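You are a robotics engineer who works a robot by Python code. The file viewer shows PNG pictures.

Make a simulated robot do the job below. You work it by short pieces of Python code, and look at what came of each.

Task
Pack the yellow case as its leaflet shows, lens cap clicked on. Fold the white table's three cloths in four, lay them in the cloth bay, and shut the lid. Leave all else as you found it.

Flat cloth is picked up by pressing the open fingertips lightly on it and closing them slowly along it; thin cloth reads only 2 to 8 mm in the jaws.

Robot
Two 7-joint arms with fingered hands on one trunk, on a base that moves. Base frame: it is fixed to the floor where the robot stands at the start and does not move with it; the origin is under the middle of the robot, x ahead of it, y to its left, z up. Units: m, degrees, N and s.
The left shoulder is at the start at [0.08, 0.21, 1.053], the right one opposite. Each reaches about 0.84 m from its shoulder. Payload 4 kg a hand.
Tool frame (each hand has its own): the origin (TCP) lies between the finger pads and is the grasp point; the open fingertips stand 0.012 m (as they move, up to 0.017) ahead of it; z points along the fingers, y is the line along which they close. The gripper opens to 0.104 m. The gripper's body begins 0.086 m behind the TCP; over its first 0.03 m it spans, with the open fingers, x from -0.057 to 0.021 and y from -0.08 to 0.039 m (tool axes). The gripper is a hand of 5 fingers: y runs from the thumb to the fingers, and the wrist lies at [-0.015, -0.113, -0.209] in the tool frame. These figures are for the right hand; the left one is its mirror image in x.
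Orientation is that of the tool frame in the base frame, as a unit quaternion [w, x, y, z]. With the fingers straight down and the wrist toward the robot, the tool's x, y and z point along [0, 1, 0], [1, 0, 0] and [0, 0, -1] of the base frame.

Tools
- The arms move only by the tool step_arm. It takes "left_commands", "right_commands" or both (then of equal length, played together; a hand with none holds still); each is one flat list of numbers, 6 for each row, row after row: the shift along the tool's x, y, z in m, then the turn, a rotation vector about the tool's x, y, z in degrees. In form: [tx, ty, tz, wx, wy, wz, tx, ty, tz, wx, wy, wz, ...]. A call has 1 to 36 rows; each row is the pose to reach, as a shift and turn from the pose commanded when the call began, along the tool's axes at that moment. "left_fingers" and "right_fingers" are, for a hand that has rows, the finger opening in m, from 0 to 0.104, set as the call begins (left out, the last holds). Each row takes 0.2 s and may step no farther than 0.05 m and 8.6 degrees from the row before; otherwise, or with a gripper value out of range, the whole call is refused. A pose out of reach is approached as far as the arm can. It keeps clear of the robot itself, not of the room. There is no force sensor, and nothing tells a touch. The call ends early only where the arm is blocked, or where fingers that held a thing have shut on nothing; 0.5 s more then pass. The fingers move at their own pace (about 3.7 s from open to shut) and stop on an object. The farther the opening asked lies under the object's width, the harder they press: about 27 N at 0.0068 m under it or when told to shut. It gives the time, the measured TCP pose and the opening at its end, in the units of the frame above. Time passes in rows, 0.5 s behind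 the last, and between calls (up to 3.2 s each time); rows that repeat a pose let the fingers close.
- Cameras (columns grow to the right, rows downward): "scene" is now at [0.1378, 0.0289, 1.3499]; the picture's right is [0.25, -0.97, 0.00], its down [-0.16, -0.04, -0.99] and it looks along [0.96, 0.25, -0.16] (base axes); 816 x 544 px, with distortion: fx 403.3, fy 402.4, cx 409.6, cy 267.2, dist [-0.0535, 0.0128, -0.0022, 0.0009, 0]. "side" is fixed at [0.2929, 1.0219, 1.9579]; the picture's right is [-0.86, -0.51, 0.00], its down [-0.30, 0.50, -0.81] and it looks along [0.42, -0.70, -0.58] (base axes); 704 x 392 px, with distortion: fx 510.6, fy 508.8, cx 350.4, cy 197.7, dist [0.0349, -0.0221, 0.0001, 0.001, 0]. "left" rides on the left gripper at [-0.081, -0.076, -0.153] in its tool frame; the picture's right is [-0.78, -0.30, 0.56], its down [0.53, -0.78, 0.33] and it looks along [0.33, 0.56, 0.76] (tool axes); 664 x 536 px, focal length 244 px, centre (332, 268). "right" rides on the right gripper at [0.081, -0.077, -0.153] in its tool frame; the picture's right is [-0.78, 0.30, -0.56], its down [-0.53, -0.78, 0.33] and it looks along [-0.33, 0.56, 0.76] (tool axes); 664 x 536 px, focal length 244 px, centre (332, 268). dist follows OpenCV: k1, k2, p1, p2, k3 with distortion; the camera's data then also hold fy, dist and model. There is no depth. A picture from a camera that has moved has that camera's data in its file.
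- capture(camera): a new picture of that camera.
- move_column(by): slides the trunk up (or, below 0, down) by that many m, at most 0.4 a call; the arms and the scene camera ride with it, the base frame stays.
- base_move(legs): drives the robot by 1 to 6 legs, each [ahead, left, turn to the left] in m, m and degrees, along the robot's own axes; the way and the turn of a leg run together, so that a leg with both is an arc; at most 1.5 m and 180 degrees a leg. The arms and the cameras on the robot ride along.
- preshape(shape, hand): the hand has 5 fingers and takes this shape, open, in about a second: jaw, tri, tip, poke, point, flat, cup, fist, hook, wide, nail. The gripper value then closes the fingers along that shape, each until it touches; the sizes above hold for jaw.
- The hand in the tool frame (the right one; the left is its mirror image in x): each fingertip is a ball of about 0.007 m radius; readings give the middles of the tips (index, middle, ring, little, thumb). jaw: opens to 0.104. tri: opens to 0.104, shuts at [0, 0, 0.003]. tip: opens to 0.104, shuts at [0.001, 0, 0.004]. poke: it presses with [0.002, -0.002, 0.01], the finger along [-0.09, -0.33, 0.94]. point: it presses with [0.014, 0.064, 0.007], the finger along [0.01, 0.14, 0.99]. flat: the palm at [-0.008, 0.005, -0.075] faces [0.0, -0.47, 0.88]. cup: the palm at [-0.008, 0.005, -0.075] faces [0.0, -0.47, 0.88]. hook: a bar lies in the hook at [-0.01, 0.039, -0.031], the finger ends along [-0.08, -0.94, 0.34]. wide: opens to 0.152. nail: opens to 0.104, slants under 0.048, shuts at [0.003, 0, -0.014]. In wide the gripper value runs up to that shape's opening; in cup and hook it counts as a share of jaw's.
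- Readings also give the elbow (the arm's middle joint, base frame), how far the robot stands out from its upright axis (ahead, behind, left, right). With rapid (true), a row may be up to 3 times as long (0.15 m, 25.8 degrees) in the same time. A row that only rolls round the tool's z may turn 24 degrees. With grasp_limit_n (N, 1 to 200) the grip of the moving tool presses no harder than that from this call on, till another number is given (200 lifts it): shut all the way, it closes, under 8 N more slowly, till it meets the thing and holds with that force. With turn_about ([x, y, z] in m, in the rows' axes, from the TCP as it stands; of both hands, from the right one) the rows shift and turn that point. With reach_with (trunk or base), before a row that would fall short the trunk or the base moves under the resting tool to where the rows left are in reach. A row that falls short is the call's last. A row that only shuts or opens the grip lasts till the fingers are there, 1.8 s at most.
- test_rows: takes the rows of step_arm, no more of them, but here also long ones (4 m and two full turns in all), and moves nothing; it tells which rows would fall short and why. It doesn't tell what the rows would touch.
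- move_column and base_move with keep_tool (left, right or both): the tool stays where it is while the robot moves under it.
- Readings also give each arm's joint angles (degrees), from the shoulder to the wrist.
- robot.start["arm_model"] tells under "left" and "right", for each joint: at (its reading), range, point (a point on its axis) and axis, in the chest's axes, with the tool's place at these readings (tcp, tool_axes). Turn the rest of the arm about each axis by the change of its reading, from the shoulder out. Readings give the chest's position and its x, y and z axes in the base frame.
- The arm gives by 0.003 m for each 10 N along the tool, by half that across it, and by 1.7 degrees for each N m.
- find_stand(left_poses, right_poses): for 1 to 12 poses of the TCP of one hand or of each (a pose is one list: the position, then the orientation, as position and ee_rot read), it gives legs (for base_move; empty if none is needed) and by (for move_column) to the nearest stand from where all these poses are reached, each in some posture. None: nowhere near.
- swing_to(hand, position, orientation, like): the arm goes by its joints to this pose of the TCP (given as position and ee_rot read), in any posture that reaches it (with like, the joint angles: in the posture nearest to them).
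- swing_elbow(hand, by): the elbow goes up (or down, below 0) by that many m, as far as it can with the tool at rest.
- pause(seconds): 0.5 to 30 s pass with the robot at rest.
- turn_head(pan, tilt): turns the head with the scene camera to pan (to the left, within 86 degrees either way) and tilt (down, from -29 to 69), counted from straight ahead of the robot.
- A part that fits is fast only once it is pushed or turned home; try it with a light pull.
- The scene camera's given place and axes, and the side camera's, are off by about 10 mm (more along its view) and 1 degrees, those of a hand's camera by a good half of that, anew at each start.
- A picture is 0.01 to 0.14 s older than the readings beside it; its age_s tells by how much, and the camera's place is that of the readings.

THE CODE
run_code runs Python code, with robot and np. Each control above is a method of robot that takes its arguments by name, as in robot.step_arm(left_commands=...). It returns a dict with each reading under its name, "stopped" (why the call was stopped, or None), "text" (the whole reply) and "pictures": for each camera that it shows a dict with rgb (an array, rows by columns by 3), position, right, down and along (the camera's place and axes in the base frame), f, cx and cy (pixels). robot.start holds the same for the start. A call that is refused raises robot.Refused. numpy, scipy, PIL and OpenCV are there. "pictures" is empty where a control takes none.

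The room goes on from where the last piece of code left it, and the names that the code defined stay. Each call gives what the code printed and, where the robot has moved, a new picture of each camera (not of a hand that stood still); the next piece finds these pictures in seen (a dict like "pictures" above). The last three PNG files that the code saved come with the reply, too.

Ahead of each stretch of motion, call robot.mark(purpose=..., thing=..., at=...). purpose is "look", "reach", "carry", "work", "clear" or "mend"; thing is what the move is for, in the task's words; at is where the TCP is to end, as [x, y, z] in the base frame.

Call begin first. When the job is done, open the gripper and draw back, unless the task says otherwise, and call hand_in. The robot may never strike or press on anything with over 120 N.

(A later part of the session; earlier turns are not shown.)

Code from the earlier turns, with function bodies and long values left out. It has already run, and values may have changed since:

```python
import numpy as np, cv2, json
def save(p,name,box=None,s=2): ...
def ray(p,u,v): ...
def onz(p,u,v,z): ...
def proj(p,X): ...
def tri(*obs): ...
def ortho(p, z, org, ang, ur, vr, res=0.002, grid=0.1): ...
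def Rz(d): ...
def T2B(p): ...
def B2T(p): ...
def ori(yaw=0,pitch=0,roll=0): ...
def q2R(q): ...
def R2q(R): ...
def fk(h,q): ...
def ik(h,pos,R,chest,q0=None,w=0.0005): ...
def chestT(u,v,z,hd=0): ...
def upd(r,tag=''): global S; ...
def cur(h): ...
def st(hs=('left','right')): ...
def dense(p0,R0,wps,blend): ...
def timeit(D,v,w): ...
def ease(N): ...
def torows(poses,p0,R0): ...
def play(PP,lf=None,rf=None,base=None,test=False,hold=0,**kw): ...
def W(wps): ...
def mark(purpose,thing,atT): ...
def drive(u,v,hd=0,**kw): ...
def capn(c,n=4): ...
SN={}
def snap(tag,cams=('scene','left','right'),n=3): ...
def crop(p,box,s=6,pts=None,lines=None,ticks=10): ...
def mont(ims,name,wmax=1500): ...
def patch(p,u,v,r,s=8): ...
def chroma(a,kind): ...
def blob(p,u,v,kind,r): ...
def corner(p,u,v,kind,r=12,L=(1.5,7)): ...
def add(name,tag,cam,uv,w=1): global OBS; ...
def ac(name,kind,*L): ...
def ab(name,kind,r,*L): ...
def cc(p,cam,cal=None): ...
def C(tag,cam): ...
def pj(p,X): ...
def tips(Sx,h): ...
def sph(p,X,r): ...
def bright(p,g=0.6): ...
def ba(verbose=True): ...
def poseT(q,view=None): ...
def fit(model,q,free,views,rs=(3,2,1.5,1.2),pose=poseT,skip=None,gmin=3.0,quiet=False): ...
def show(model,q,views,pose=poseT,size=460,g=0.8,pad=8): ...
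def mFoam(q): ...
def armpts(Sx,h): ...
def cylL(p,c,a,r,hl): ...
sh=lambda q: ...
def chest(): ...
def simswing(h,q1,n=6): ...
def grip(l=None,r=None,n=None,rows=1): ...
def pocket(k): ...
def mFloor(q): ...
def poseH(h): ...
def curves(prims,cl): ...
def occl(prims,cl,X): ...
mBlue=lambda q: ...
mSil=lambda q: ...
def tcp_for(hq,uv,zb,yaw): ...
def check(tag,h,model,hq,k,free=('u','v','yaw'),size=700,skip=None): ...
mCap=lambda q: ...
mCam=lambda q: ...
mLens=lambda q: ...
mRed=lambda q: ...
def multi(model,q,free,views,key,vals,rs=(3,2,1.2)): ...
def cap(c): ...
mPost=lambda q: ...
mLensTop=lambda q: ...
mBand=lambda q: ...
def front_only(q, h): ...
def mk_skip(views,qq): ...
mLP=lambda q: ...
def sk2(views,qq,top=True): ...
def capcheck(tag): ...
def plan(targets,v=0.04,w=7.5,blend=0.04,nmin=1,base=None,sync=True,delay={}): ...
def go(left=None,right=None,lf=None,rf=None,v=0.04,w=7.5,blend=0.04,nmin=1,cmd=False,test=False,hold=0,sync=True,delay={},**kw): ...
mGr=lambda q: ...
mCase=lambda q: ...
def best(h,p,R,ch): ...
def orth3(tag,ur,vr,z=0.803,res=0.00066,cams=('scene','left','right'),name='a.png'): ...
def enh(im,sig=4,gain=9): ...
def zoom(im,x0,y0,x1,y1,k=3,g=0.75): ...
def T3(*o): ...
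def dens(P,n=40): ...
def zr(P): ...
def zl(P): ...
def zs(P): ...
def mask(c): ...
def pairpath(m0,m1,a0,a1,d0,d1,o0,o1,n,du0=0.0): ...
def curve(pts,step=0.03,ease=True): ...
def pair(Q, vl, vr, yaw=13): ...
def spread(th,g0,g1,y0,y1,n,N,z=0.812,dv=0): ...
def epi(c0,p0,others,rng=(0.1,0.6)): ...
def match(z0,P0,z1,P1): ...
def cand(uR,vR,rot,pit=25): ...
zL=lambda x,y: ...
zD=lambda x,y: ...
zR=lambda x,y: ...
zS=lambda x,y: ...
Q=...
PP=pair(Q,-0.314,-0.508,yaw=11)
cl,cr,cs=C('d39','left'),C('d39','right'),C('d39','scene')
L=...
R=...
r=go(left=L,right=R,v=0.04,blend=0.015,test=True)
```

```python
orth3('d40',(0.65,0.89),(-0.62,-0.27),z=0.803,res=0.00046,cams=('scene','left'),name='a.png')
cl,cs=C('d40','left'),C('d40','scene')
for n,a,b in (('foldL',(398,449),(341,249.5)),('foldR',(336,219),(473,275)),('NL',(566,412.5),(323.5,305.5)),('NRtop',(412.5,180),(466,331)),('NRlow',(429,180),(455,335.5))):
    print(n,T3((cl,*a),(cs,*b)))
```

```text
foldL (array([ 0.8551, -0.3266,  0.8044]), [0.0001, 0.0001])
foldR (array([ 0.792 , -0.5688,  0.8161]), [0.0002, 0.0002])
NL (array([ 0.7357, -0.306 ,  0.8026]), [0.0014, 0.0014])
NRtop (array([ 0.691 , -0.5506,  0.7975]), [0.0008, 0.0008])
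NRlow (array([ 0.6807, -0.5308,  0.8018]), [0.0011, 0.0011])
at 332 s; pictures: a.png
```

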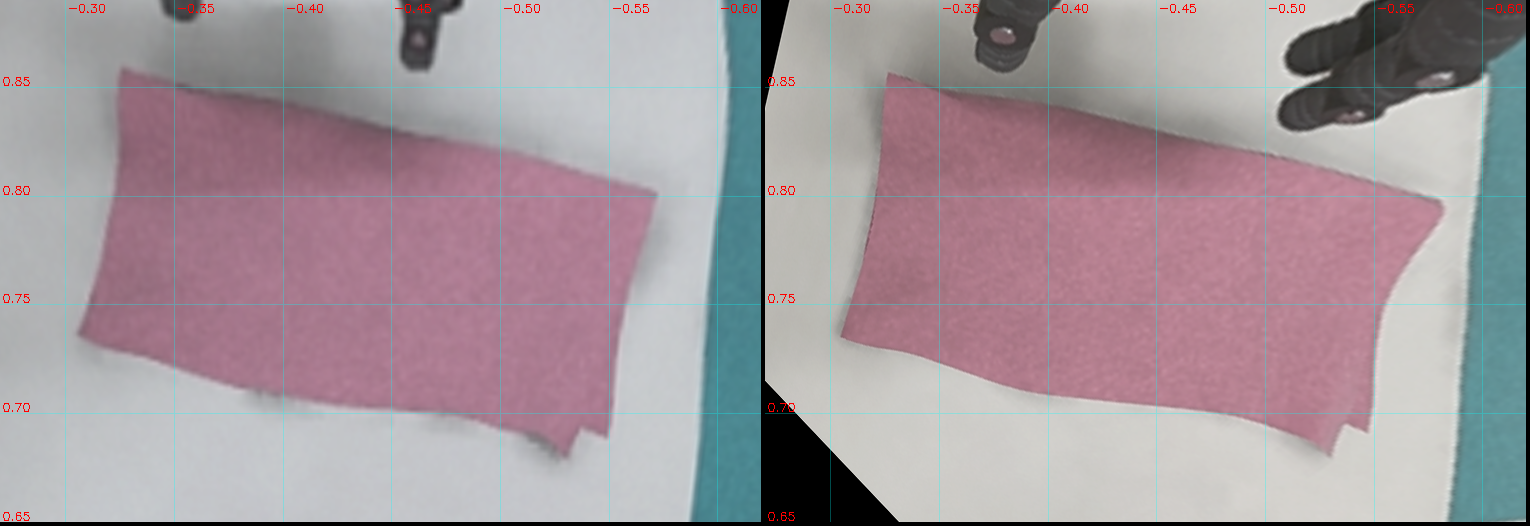

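```python
Rp=ori(-103,0.7); pc=np.array([0.7675,-0.434])
mark('reach','pink cloth',(pc[0],pc[1],0.812))
go(left=[((pc[0],pc[1],0.832),Rp)],v=0.03)
go(left=[((pc[0],pc[1],0.8113),Rp,0.012)],blend=0.005)
mark('work','pink cloth',(pc[0],pc[1],0.812))
grip(l=0,n=15,rows=2)
snap('d41',['scene','left']); st(('left',))
mont([zoom(SN['d41']['left']['rgb'],260,140,560,450,2.8,0.9),zoom(SN['d41']['scene']['rgb'],310,220,490,345,5,0.9)],'a.png',1800)
```

```text
left gap 0.0 [[-0.0098, -0.0008, 0.0029], [0.0073, 0.0012, 0.0035], [-0.0016, -0.014, 0.004]] [ 0.7673 -0.4349  0.8146]
t 337.7 base T [ 0.2952 -0.4449] 0.3 chest z 1.2013 head [-0.1, 56.0]
left [ 0.7673 -0.4349  0.8146] y [-0.224 -0.975  0.012] z [-0.003 -0.012 -1.   ] gap 0.0 tri q [16.6, 42.3, -51.5, 68.4, 68.0, -84.8, -72.2] elb [ 0.556 -0.166  0.971]
at 338 s; pictures: scene, left, side, a.png
```

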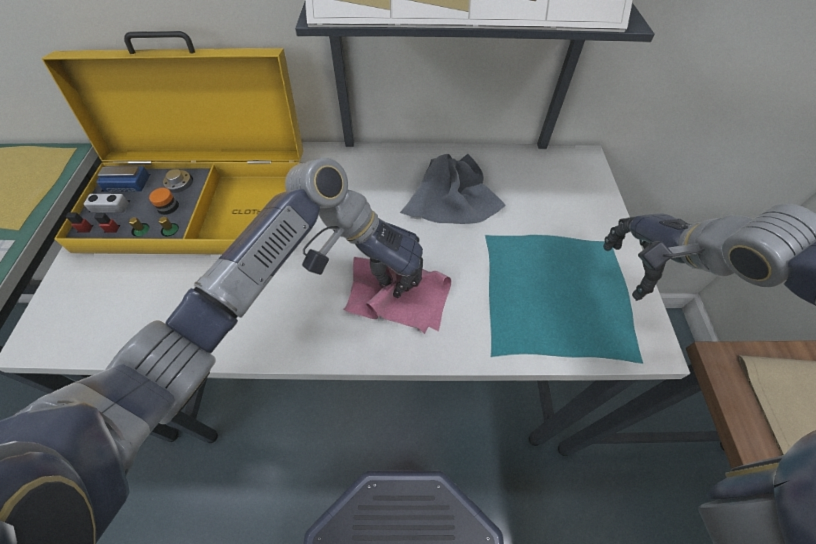

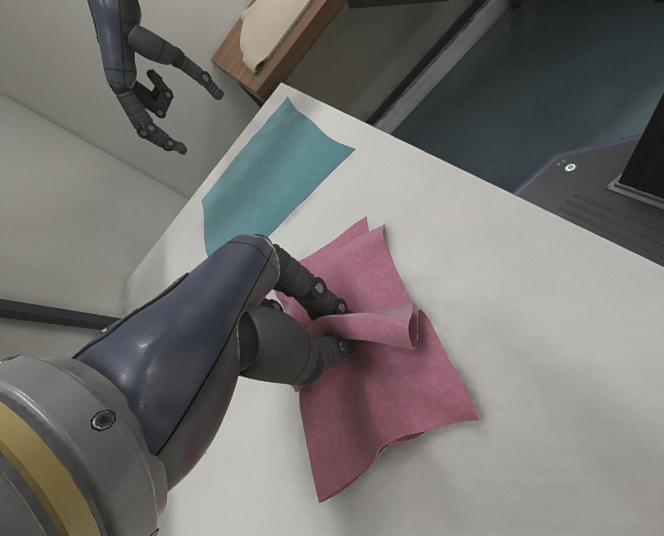

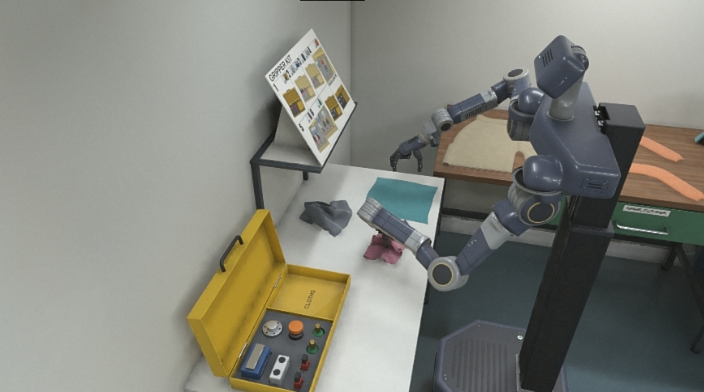

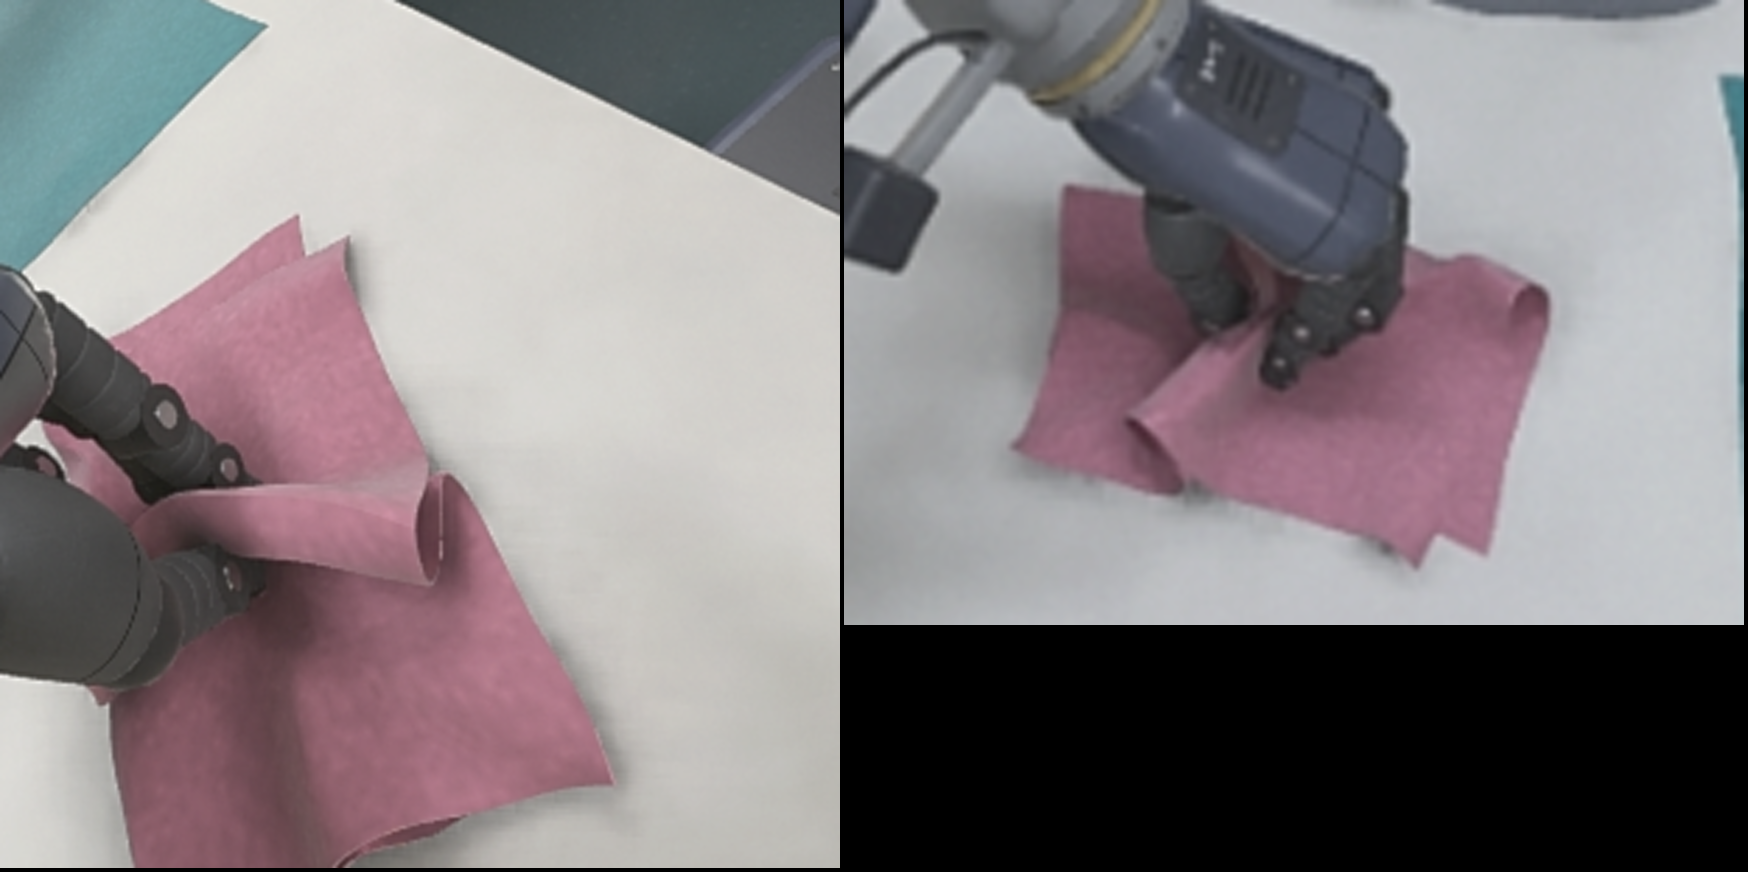

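```python
mark('carry','pink cloth',(0.795,-0.13,0.91))
go(left=[((0.768,-0.43,0.87),ori(-100,0),0.018),((0.775,-0.36,0.925),ori(-75,0)),((0.795,-0.13,0.912),ori(0,0))],v=0.035,blend=0.04)
st(('left',))
```

```text
left off target by [ 0.0005  0.0011 -0.0038]
t 342.4 base T [ 0.2952 -0.4448] 0.3 chest z 1.2024 head [-0.1, 56.0]
left [ 0.7955 -0.1289  0.9082] y [ 1.    -0.005 -0.002] z [-0.002  0.003 -1.   ] gap 0.0 tri q [52.5, 28.9, -39.2, 103.6, 24.6, -87.9, -4.1] elb [ 0.445 -0.125  0.932]
at 342 s; pictures: scene, left, side
```

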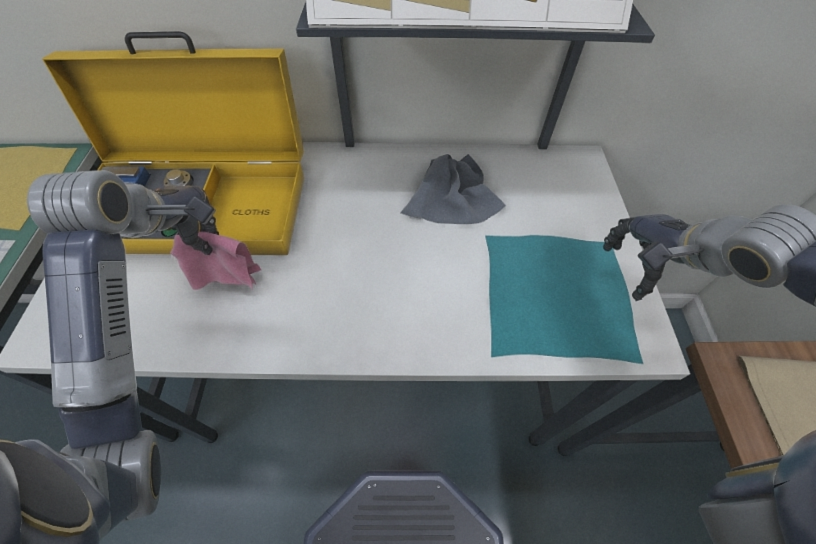

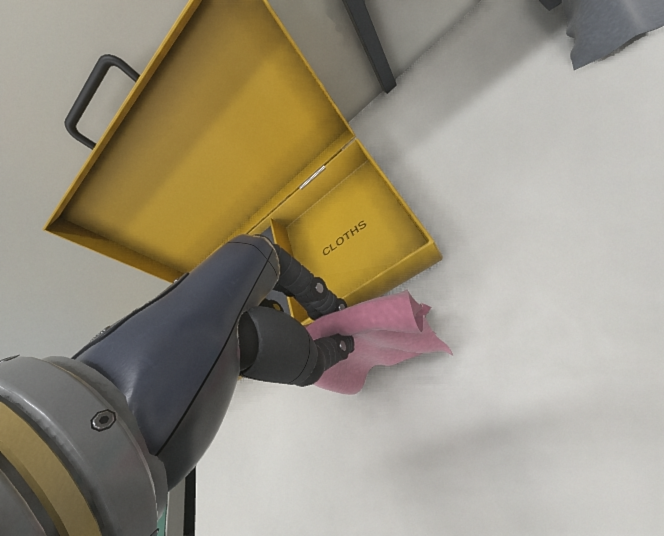

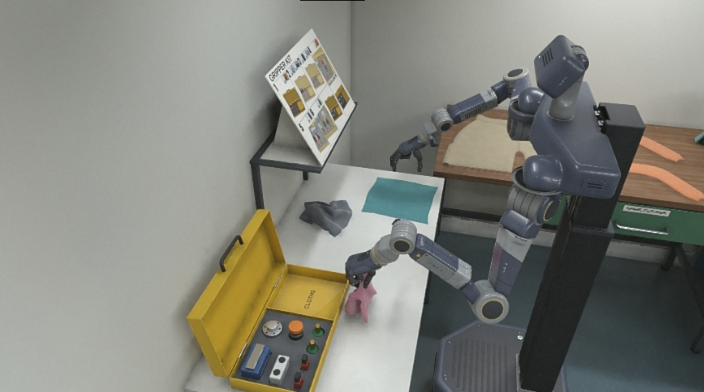

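```python
snap('d42',['scene','left','side'],n=1)
cl,cs,cd=C('d42','left'),C('d42','scene'),C('d42','side')
mont([zoom(cl['rgb'],290,270,470,410,4.6,0.9),zoom(cs['rgb'],160,215,280,305,7,0.9)],'a.png',1800)
mont([zoom(cd['rgb'],325,255,400,330,9,0.9)],'b.png',1800)
print(T3((cl,453,354),(cs,250,287)), T3((cl,358,394),(cs,194,290)), T3((cl,431,308),(cs,261,269)))
```

```text
(array([ 0.7526, -0.1856,  0.8356]), [0.0005, 0.0005]) (array([ 0.7572, -0.079 ,  0.8147]), [0.0014, 0.0014]) (array([ 0.7994, -0.1888,  0.8193]), [0.0008, 0.0008])
at 343 s; pictures: a.png, b.png
```

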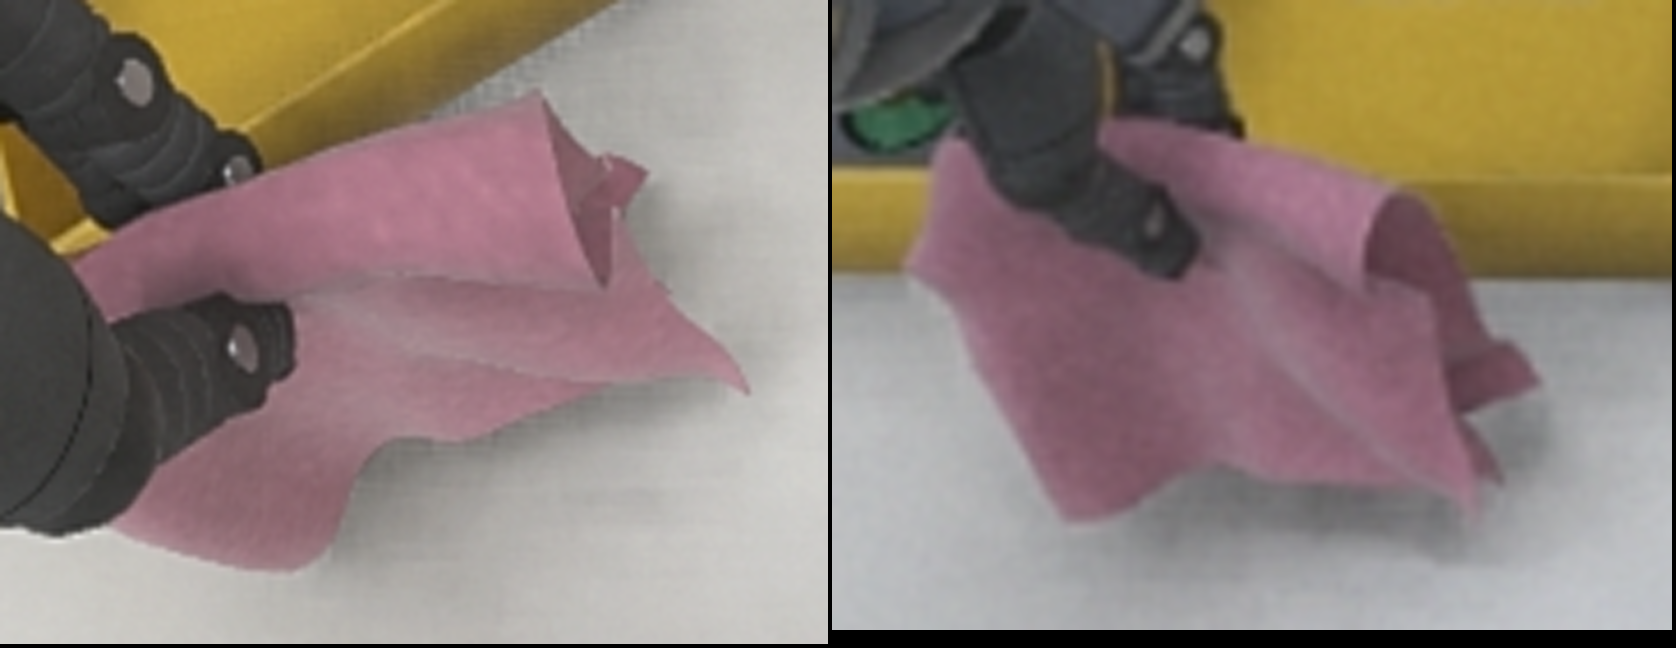

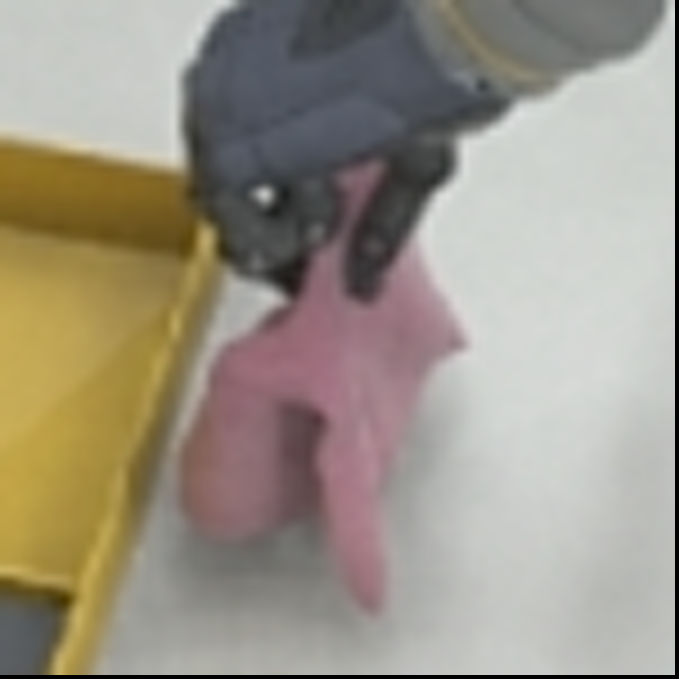

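```python
def baylay(u0,z0,uend,zend,v=-0.131,pend=-9):
    Q=curve([(u0,z0,0),(0.84,0.899,0),(0.878,0.873,-2),(0.912,zend+0.018,-4),(min(0.94,uend-0.02),zend+0.004,-6),(uend,zend,pend)],0.015)
    return {'left':[(T2B((q[0],v,q[1])),ori(0,q[2])) for q in Q]}
PP=baylay(0.7955,0.908,0.992,0.823)
r=play(PP,test=True)
if 'every row' in r['text']:
    mark('carry','pink cloth',(0.992,-0.131,0.823))
    play(PP); st(('left',)); snap('d43',['scene','left','side'],n=2)
    cl,cs,cd=C('d43','left'),C('d43','scene'),C('d43','side')
    mont([zoom(cl['rgb'],230,200,600,536,2.4,0.9),zoom(cs['rgb'],170,140,320,270,6,0.9)],'a.png',1800)
```

```text
16 rows; every row is in reach
left fingertips at the last pose, as now bent (base frame): [[0.991, 0.15, 0.821], [0.987, 0.166, 0.82], [0.987, 0.185, 0.888], [0.983, 0.197, 0.893], [0.975, 0.154, 0.822]]
t 346.3 base T [ 0.2952 -0.4449] 0.3 chest z 1.2024 head [-0.1, 56.0]
left [ 0.9929 -0.1321  0.8234] y [ 0.988 -0.002 -0.155] z [-0.155 -0.008 -0.988] gap 0.0 tri q [21.0, 61.7, -33.5, 29.8, 32.7, -59.3, -6.3] elb [ 0.611 -0.133  1.046]
at 346 s; pictures: scene, left, side, a.png
```

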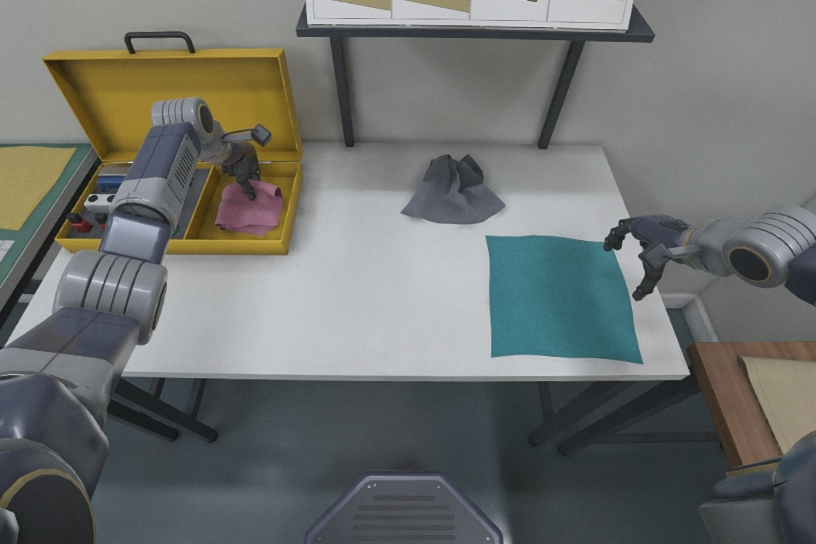

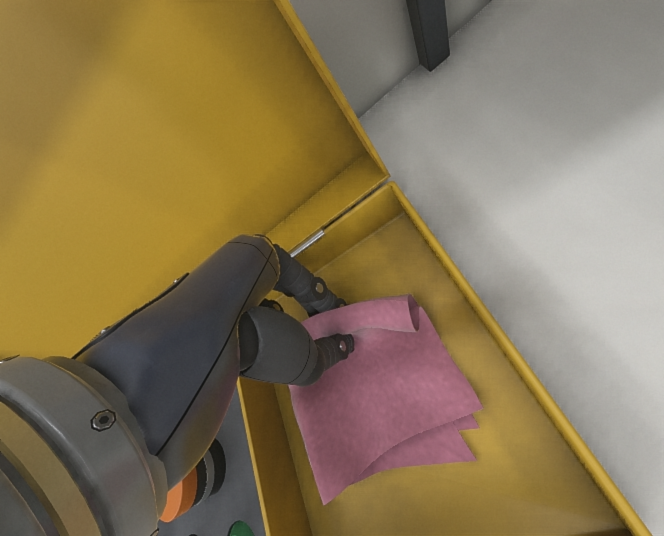

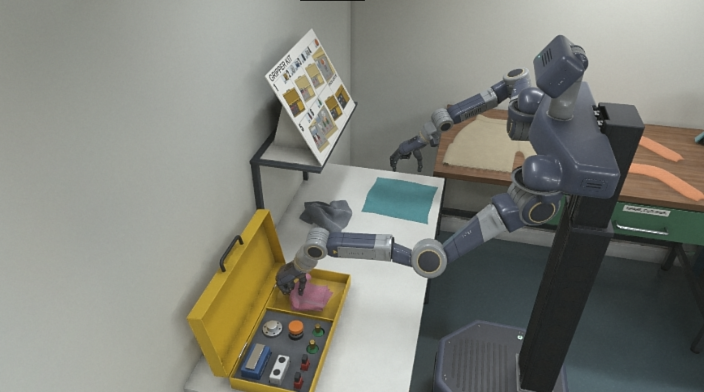

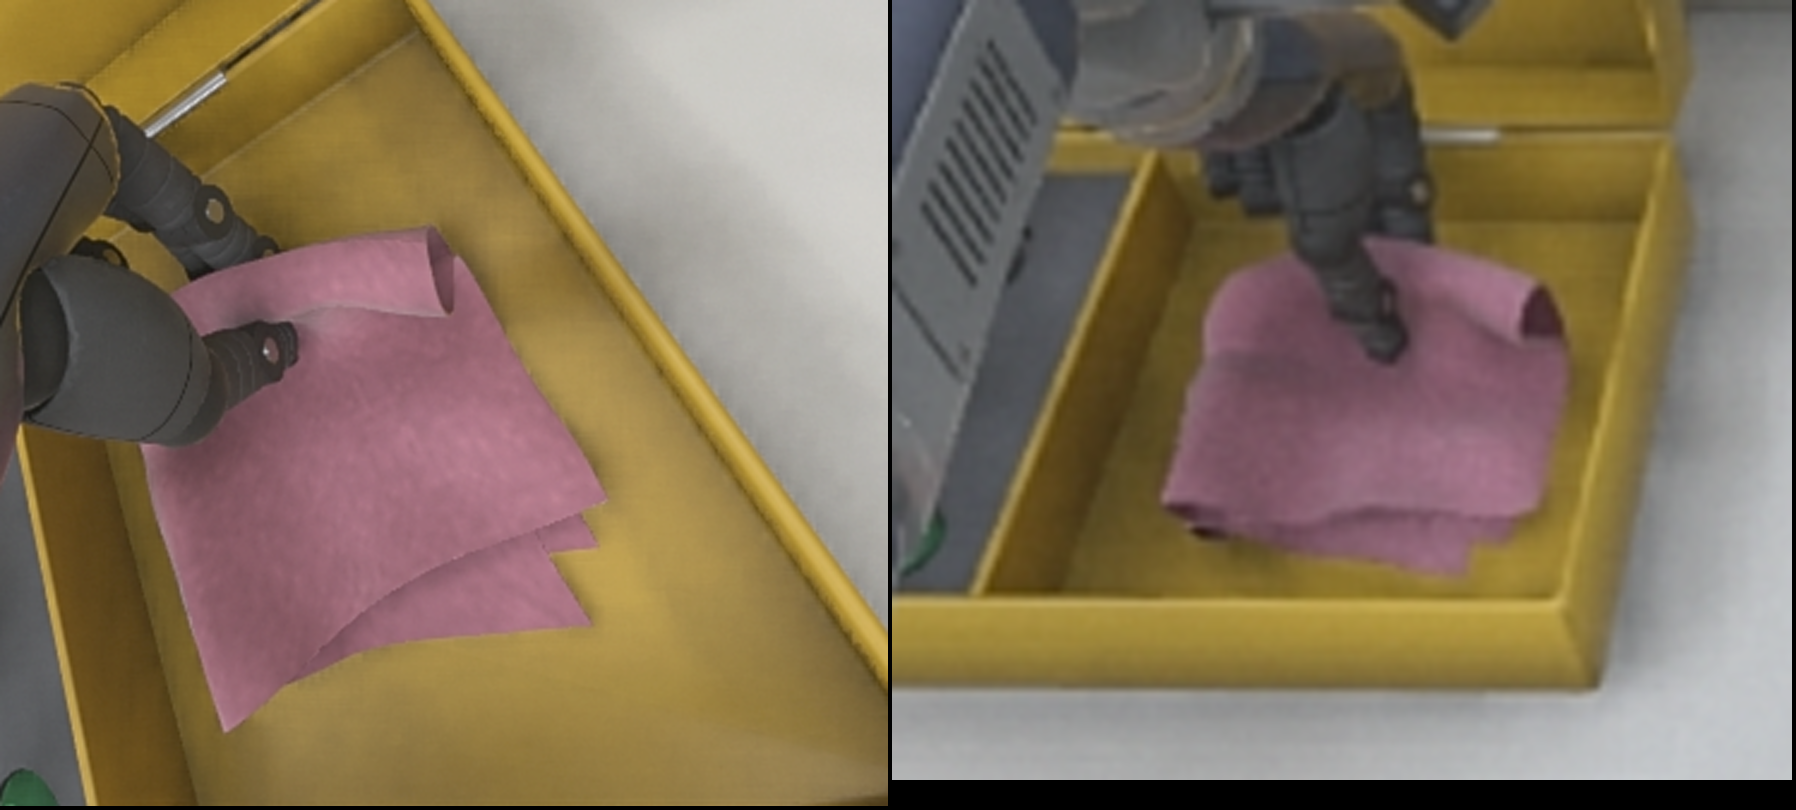

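```python
def release_fwd(ub,zb,v,lift=0.0):
    # thumb-tip path (u,z,pitch,gap), from the held ridge at TCP (ub,zb)
    K=np.array([(0,-0.010,-0.002,-9,0.0),(4,-0.009,-0.002,5,0.022),(6,0.0,0.001,18,0.03),(8,0.011,0.006,30,0.03),(9,0.015,0.013,32,0.03),(11,0.027,0.026,32,0.03)])
    out=[]
    for k in range(1,12):
        du,dz,p,g=[np.interp(k,K[:,0],K[:,i]) for i in (1,2,3,4)]
        a=np.radians(p); y=np.array([np.cos(a),np.sin(a)]); z=np.array([np.sin(a),-np.cos(a)])
        t=np.array([ub+du,zb+dz+lift])+(g/2+0.008)*y-0.003*z
        out.append((T2B((t[0],v,t[1])),ori(0,p)))
    return out
P=release_fwd(0.993,0.8234,-0.132)
for p,R in P[::2]: print(B2T(p).round(3))
mark('clear','pink cloth',(0.96,-0.16,0.92))
P+= [(T2B((1.03,-0.132,0.878)),ori(0,27)),(T2B((1.01,-0.137,0.90)),ori(0,20)),(T2B((0.985,-0.147,0.915)),ori(0,13)),(T2B((0.96,-0.16,0.92)),ori(0,6))]
play({'left':P},lf=0.03); st(('left',)); snap('d44',['scene','left','side'],n=2)
cl,cs,cd=C('d44','left'),C('d44','scene'),C('d44','side')
mont([zoom(cl['rgb'],230,180,520,440,3,0.9),zoom(cs['rgb'],170,140,320,270,6,0.9)],'a.png',1800)
```

```text
[ 0.994 -0.132  0.823]
[ 1.    -0.132  0.825]
[ 1.008 -0.132  0.83 ]
[ 1.018 -0.132  0.839]
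[ 1.026 -0.132  0.851]
[ 1.038 -0.132  0.864]
t 349.7 base T [ 0.2952 -0.4449] 0.3 chest z 1.2031 head [-0.1, 56.0]
left [ 0.9598 -0.1602  0.9202] y [0.994 0.002 0.105] z [ 0.105  0.009 -0.994] gap 0.03 tri q [31.1, 48.3, -35.2, 71.5, 23.7, -68.5, 4.6] elb [ 0.551 -0.116  0.991]
at 350 s; pictures: scene, left, side, a.png
```

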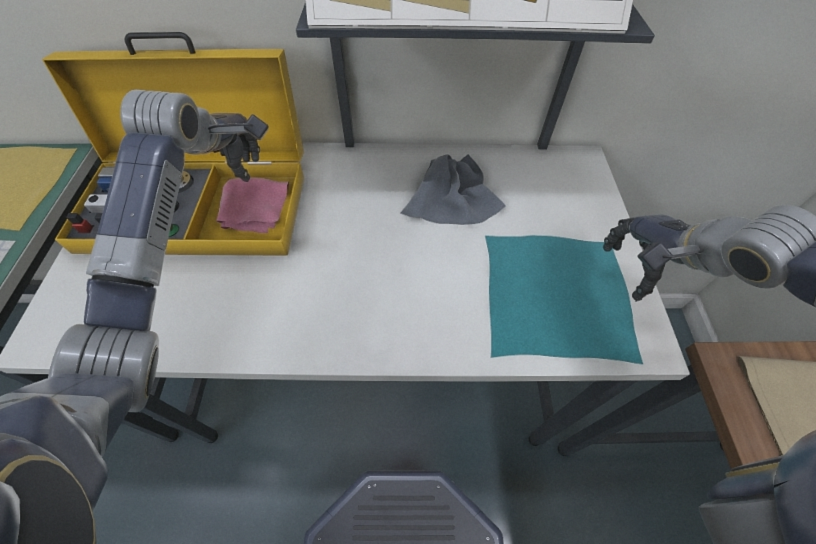

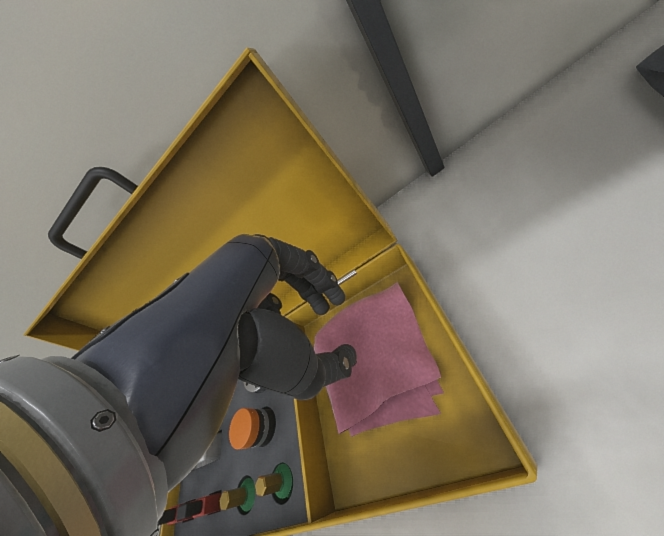

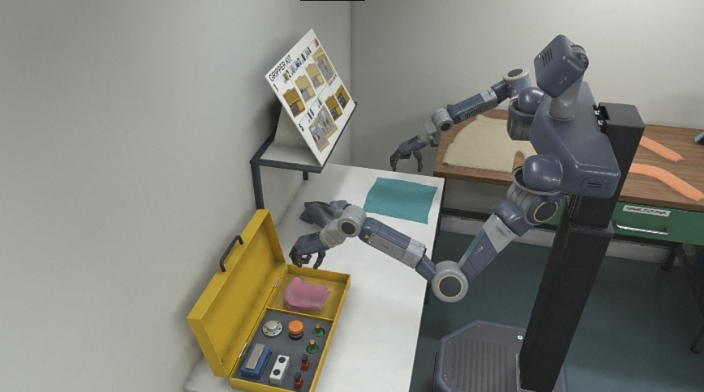

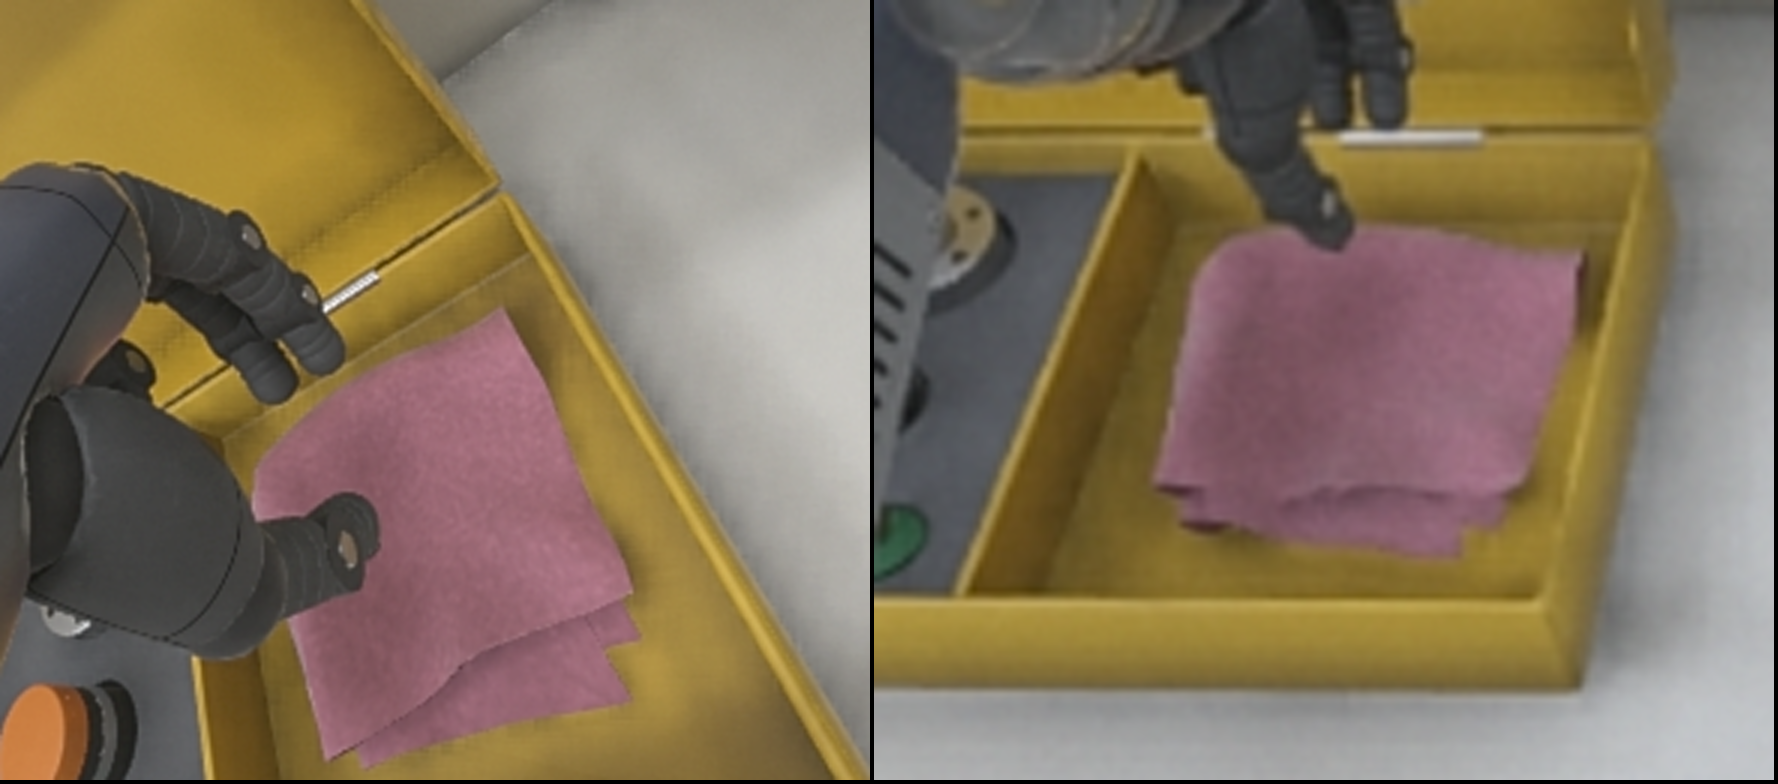

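```python
zL=lambda x,y:(cl,230+x/3-.33,180+y/3-.33); zS=lambda x,y:(cs,170+(x-874)/6-.42,140+y/6-.42)
for n,a,b in (('topR',(633,592),(1523,484)),('2ndR',(640,637),(1502,522)),('lowR',(629,701),(1460,557)),('topL',(326,761),(1155,484)),('lowL',(366,767),(1180,523)),('foldR',(503,308),(1582,253))):
    print(n,T3(zL(*a),zS(*b)))
orth3('d44',(0.84,1.07),(-0.24,-0.03),z=0.808,res=0.0004,cams=('scene','left'),name='a.png')
```

```text
topR (array([ 0.9195, -0.1949,  0.8141]), [0.0013, 0.0013])
2ndR (array([ 0.9086, -0.189 ,  0.8077]), [0.0007, 0.0007])
lowR (array([ 0.8946, -0.1776,  0.8068]), [0.0008, 0.0008])
topL (array([ 0.9041, -0.084 ,  0.8318]), [0.0006, 0.0006])
lowL (array([ 0.9005, -0.0879,  0.8161]), [0.0001, 0.0001])
foldR (array([ 1.0279, -0.197 ,  0.813 ]), [0.0004, 0.0004])
at 350 s; pictures: a.png
```

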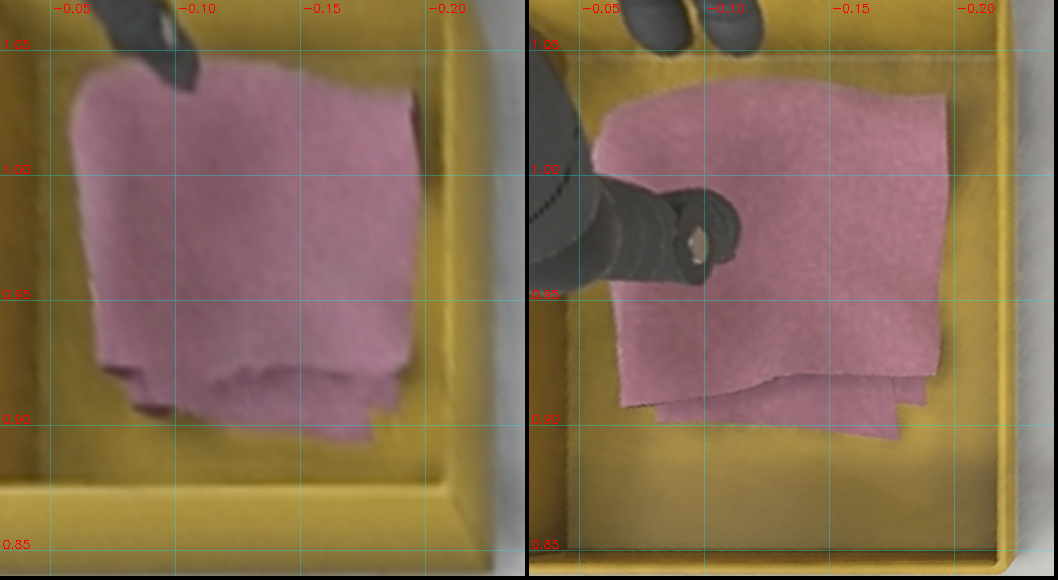

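```python
orth3('d40',(0.60,0.92),(-0.89,-0.55),z=0.802,res=0.0005,cams=('scene','right'),name='a.png')
cs,cr=C('d40','scene'),C('d40','right')
for n,b in (('FL',(486,235.5)),('FR',(611.5,242)),('NR',(642.5,363)),('NL',(491.5,357))): print(n,B2T(onz(C('d44','scene'),*b,0.802)).round(4))
print(B2T(onz(cr,209,125.5,0.802)),B2T(onz(cr,231,493,0.802)))
RL=ori(-14,0.7); RR=ori(6,0.7)
go(left=[((0.85,-0.42,0.92),ori(-8)),((0.769,-0.625,0.85),RL),((0.769,-0.625,0.812),RL),((0.75,-0.625,0.915),RL),((0.595,-0.62,0.905),ori(-16,-8)),((0.60,-0.62,0.872),ori(-16,-8)),((0.70,-0.60,0.835),ori(-16,-10)),((0.79,-0.58,0.822),ori(-16,-14))],
   right=[((0.76,-0.81,0.87),RR),((0.759,-0.814,0.85),RR),((0.759,-0.814,0.812),RR),((0.745,-0.814,0.915),RR),((0.595,-0.81,0.905),ori(14,-8)),((0.60,-0.81,0.872),ori(14,-8)),((0.70,-0.79,0.835),ori(14,-10)),((0.79,-0.77,0.822),ori(14,-14))],test=True,blend=0.005)
```

```text
FL [ 0.8947 -0.6052  0.802 ]
FR [ 0.8812 -0.8519  0.802 ]
NR [ 0.6328 -0.8348  0.802 ]
NL [ 0.6444 -0.5883  0.802 ]
[ 0.8971 -0.6022  0.802 ] [ 0.6327 -0.8365  0.802 ]
28 rows; every row is in reach
left fingertips at the last pose, as now bent (base frame): [[0.944, -0.337, 0.815], [0.944, -0.319, 0.815], [0.929, -0.303, 0.879], [0.93, -0.292, 0.886], [0.9, -0.329, 0.827]]
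right fingertips at the last pose, as now bent (base frame): [[1.012, -0.481, 0.807], [1.021, -0.497, 0.807], [0.997, -0.529, 0.878], [1.003, -0.539, 0.885], [0.937, -0.536, 0.831]]
at 350 s; pictures: scene, side, a.png
```

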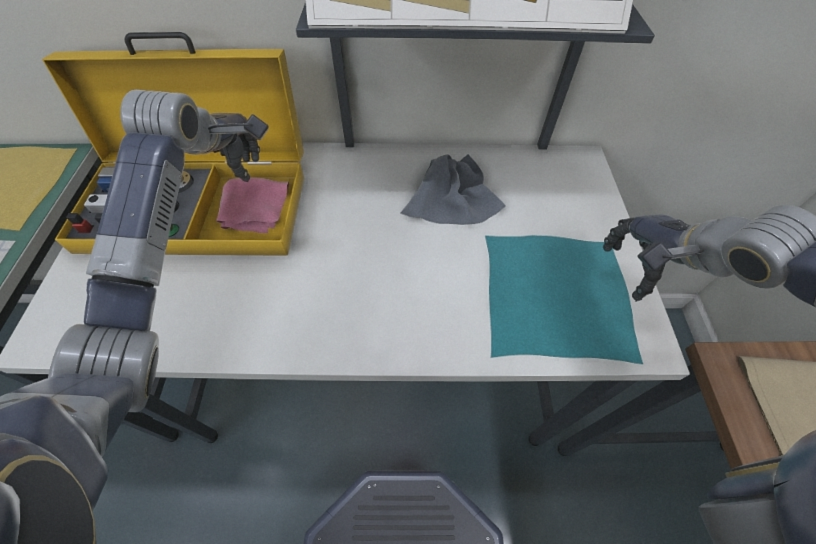

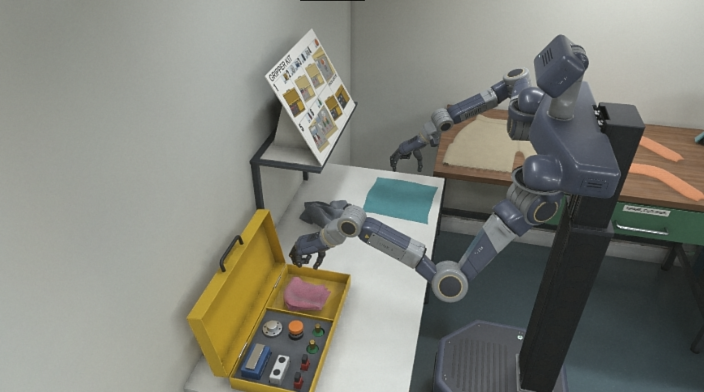

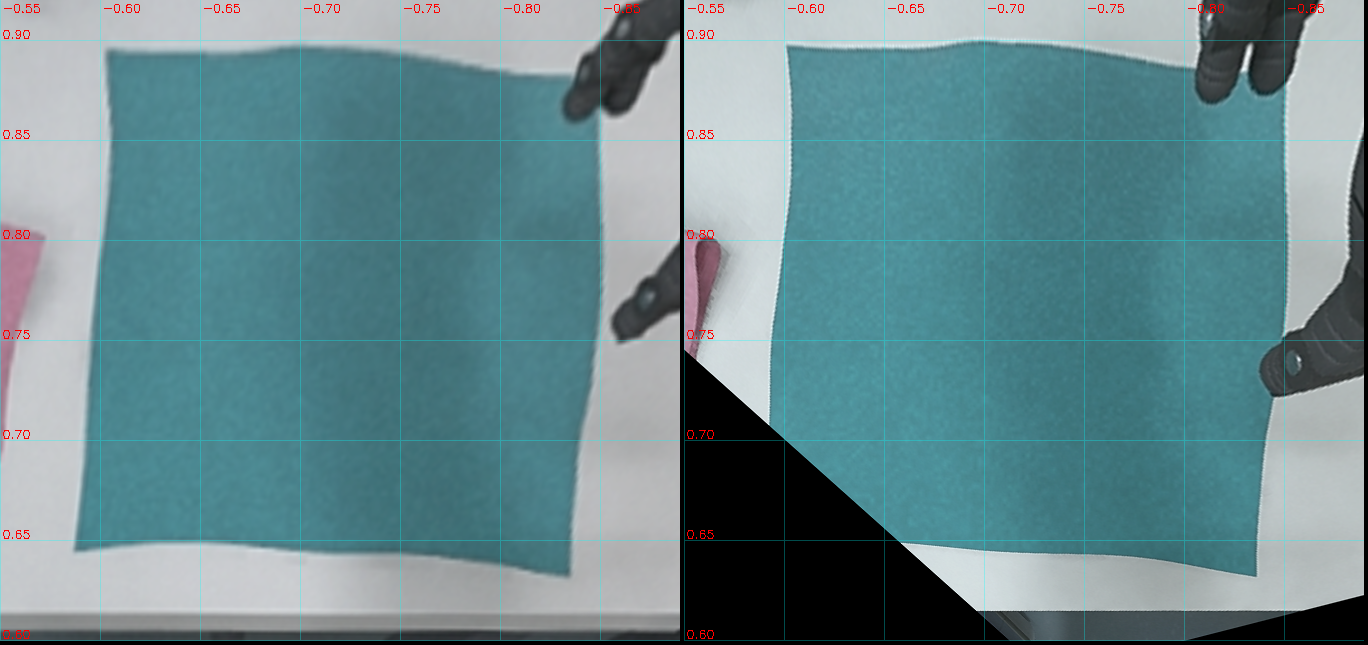

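```python
RL=ori(-12,0.7); RR=ori(6,0.7)
mark('reach','teal cloth',(0.7715,-0.628,0.812))
go(left=[((0.86,-0.40,0.92),ori(-6,3)),((0.7715,-0.628,0.835),RL)],right=[((0.761,-0.815,0.86),RR),((0.7605,-0.82,0.835),RR)],lf=0.08,v=0.042,blend=0.06)
go(left=[((0.7715,-0.628,0.8107),RL,0.012)],right=[((0.7605,-0.82,0.8107),RR,0.012)],blend=0.005)
st()
mark('work','teal cloth',(0.7715,-0.628,0.812))
grip(0,0,15,rows=2)
snap('e1',['scene','left','right'],n=1)
```

```text
left off target by [-0.0001  0.      0.0024]
t 354.8 base T [ 0.2952 -0.4448] 0.3 chest z 1.2026 head [-0.1, 56.0]
left [ 0.7711 -0.6283  0.8119] y [ 0.978 -0.206  0.014] z [ 0.012 -0.009 -1.   ] gap 0.0804 tri q [-25.0, 43.8, -50.4, 64.5, 0.2, -74.5, 60.2] elb [ 0.562 -0.305  0.977]
right [ 0.7608 -0.8199  0.812 ] y [0.995 0.097 0.014] z [ 0.014  0.001 -1.   ] gap 0.078 tri q [83.2, 78.9, -119.5, 95.7, 54.7, -26.6, 28.8] elb [ 0.398 -0.953  1.154]
left gap 0.0 [[-0.0101, -0.0004, 0.0027], [0.0098, 0.0001, 0.0044], [-0.0009, -0.0138, 0.0035]] [ 0.771  -0.629   0.8135]
right gap 0.0 [[0.0104, -0.0017, 0.0027], [-0.0068, 0.0001, 0.004], [-0.0005, -0.0133, 0.0034]] [ 0.761  -0.8186  0.8141]
at 359 s; pictures: scene, right, left, side
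```

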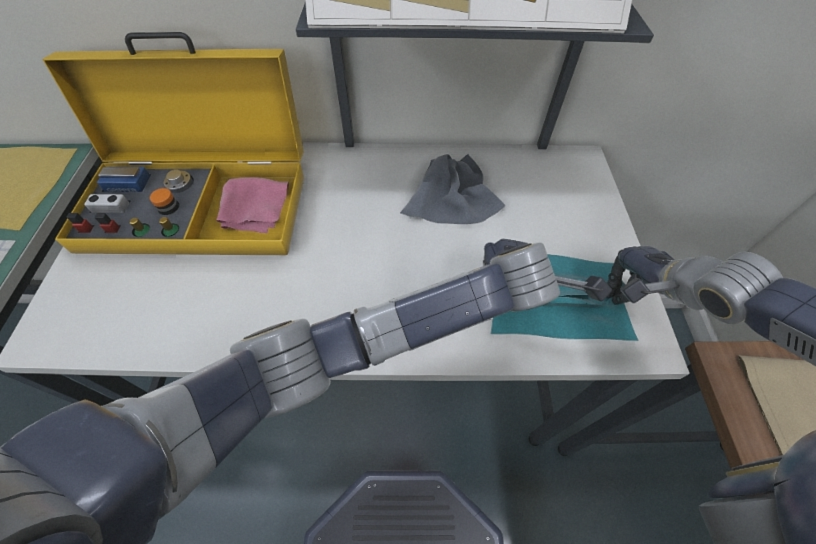

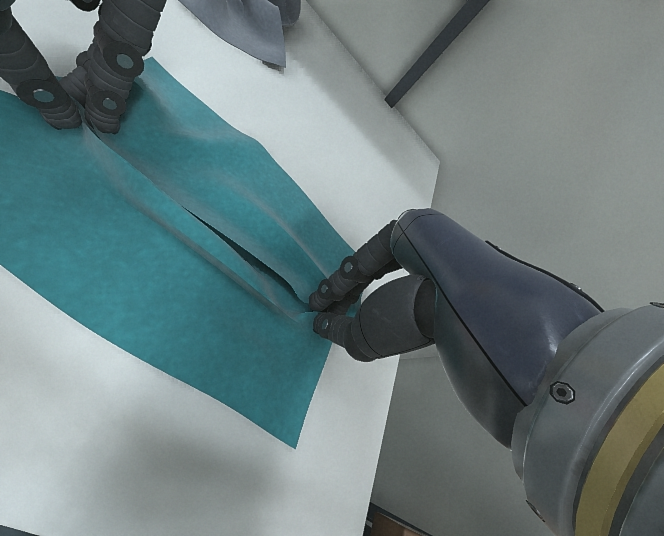

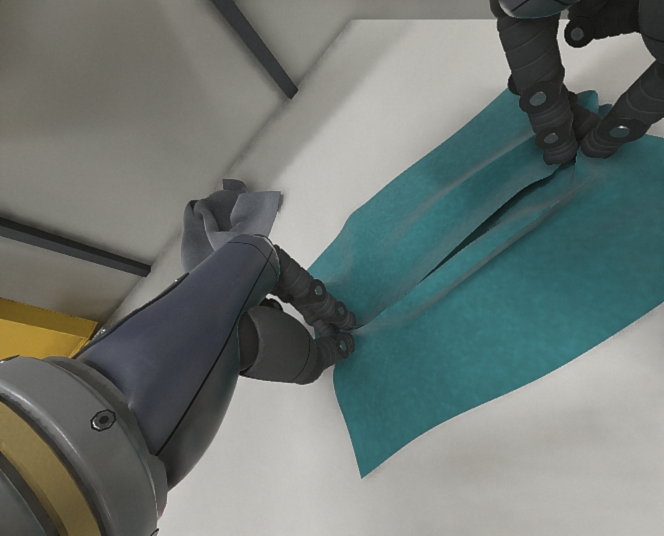

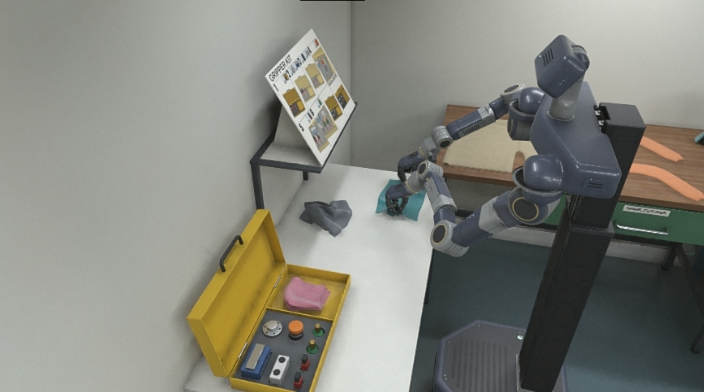

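```python
snap('e2',['scene','left','right'],n=2)
mont([zoom(SN['e2']['left']['rgb'],470,60,664,240,4.4,0.6),zoom(SN['e2']['left']['rgb'],280,240,460,400,4.6,0.6)],'a.png',1800)
mont([zoom(SN['e2']['right']['rgb'],20,40,220,220,4.2,0.6),zoom(SN['e2']['right']['rgb'],220,220,400,380,4.6,0.6)],'b.png',1800)
orth3('e2',(0.64,0.90),(-0.89,-0.55),z=0.803,res=0.00066,name='c.png')
```

```text
at 359 s; pictures: a.png, b.png, c.png
```

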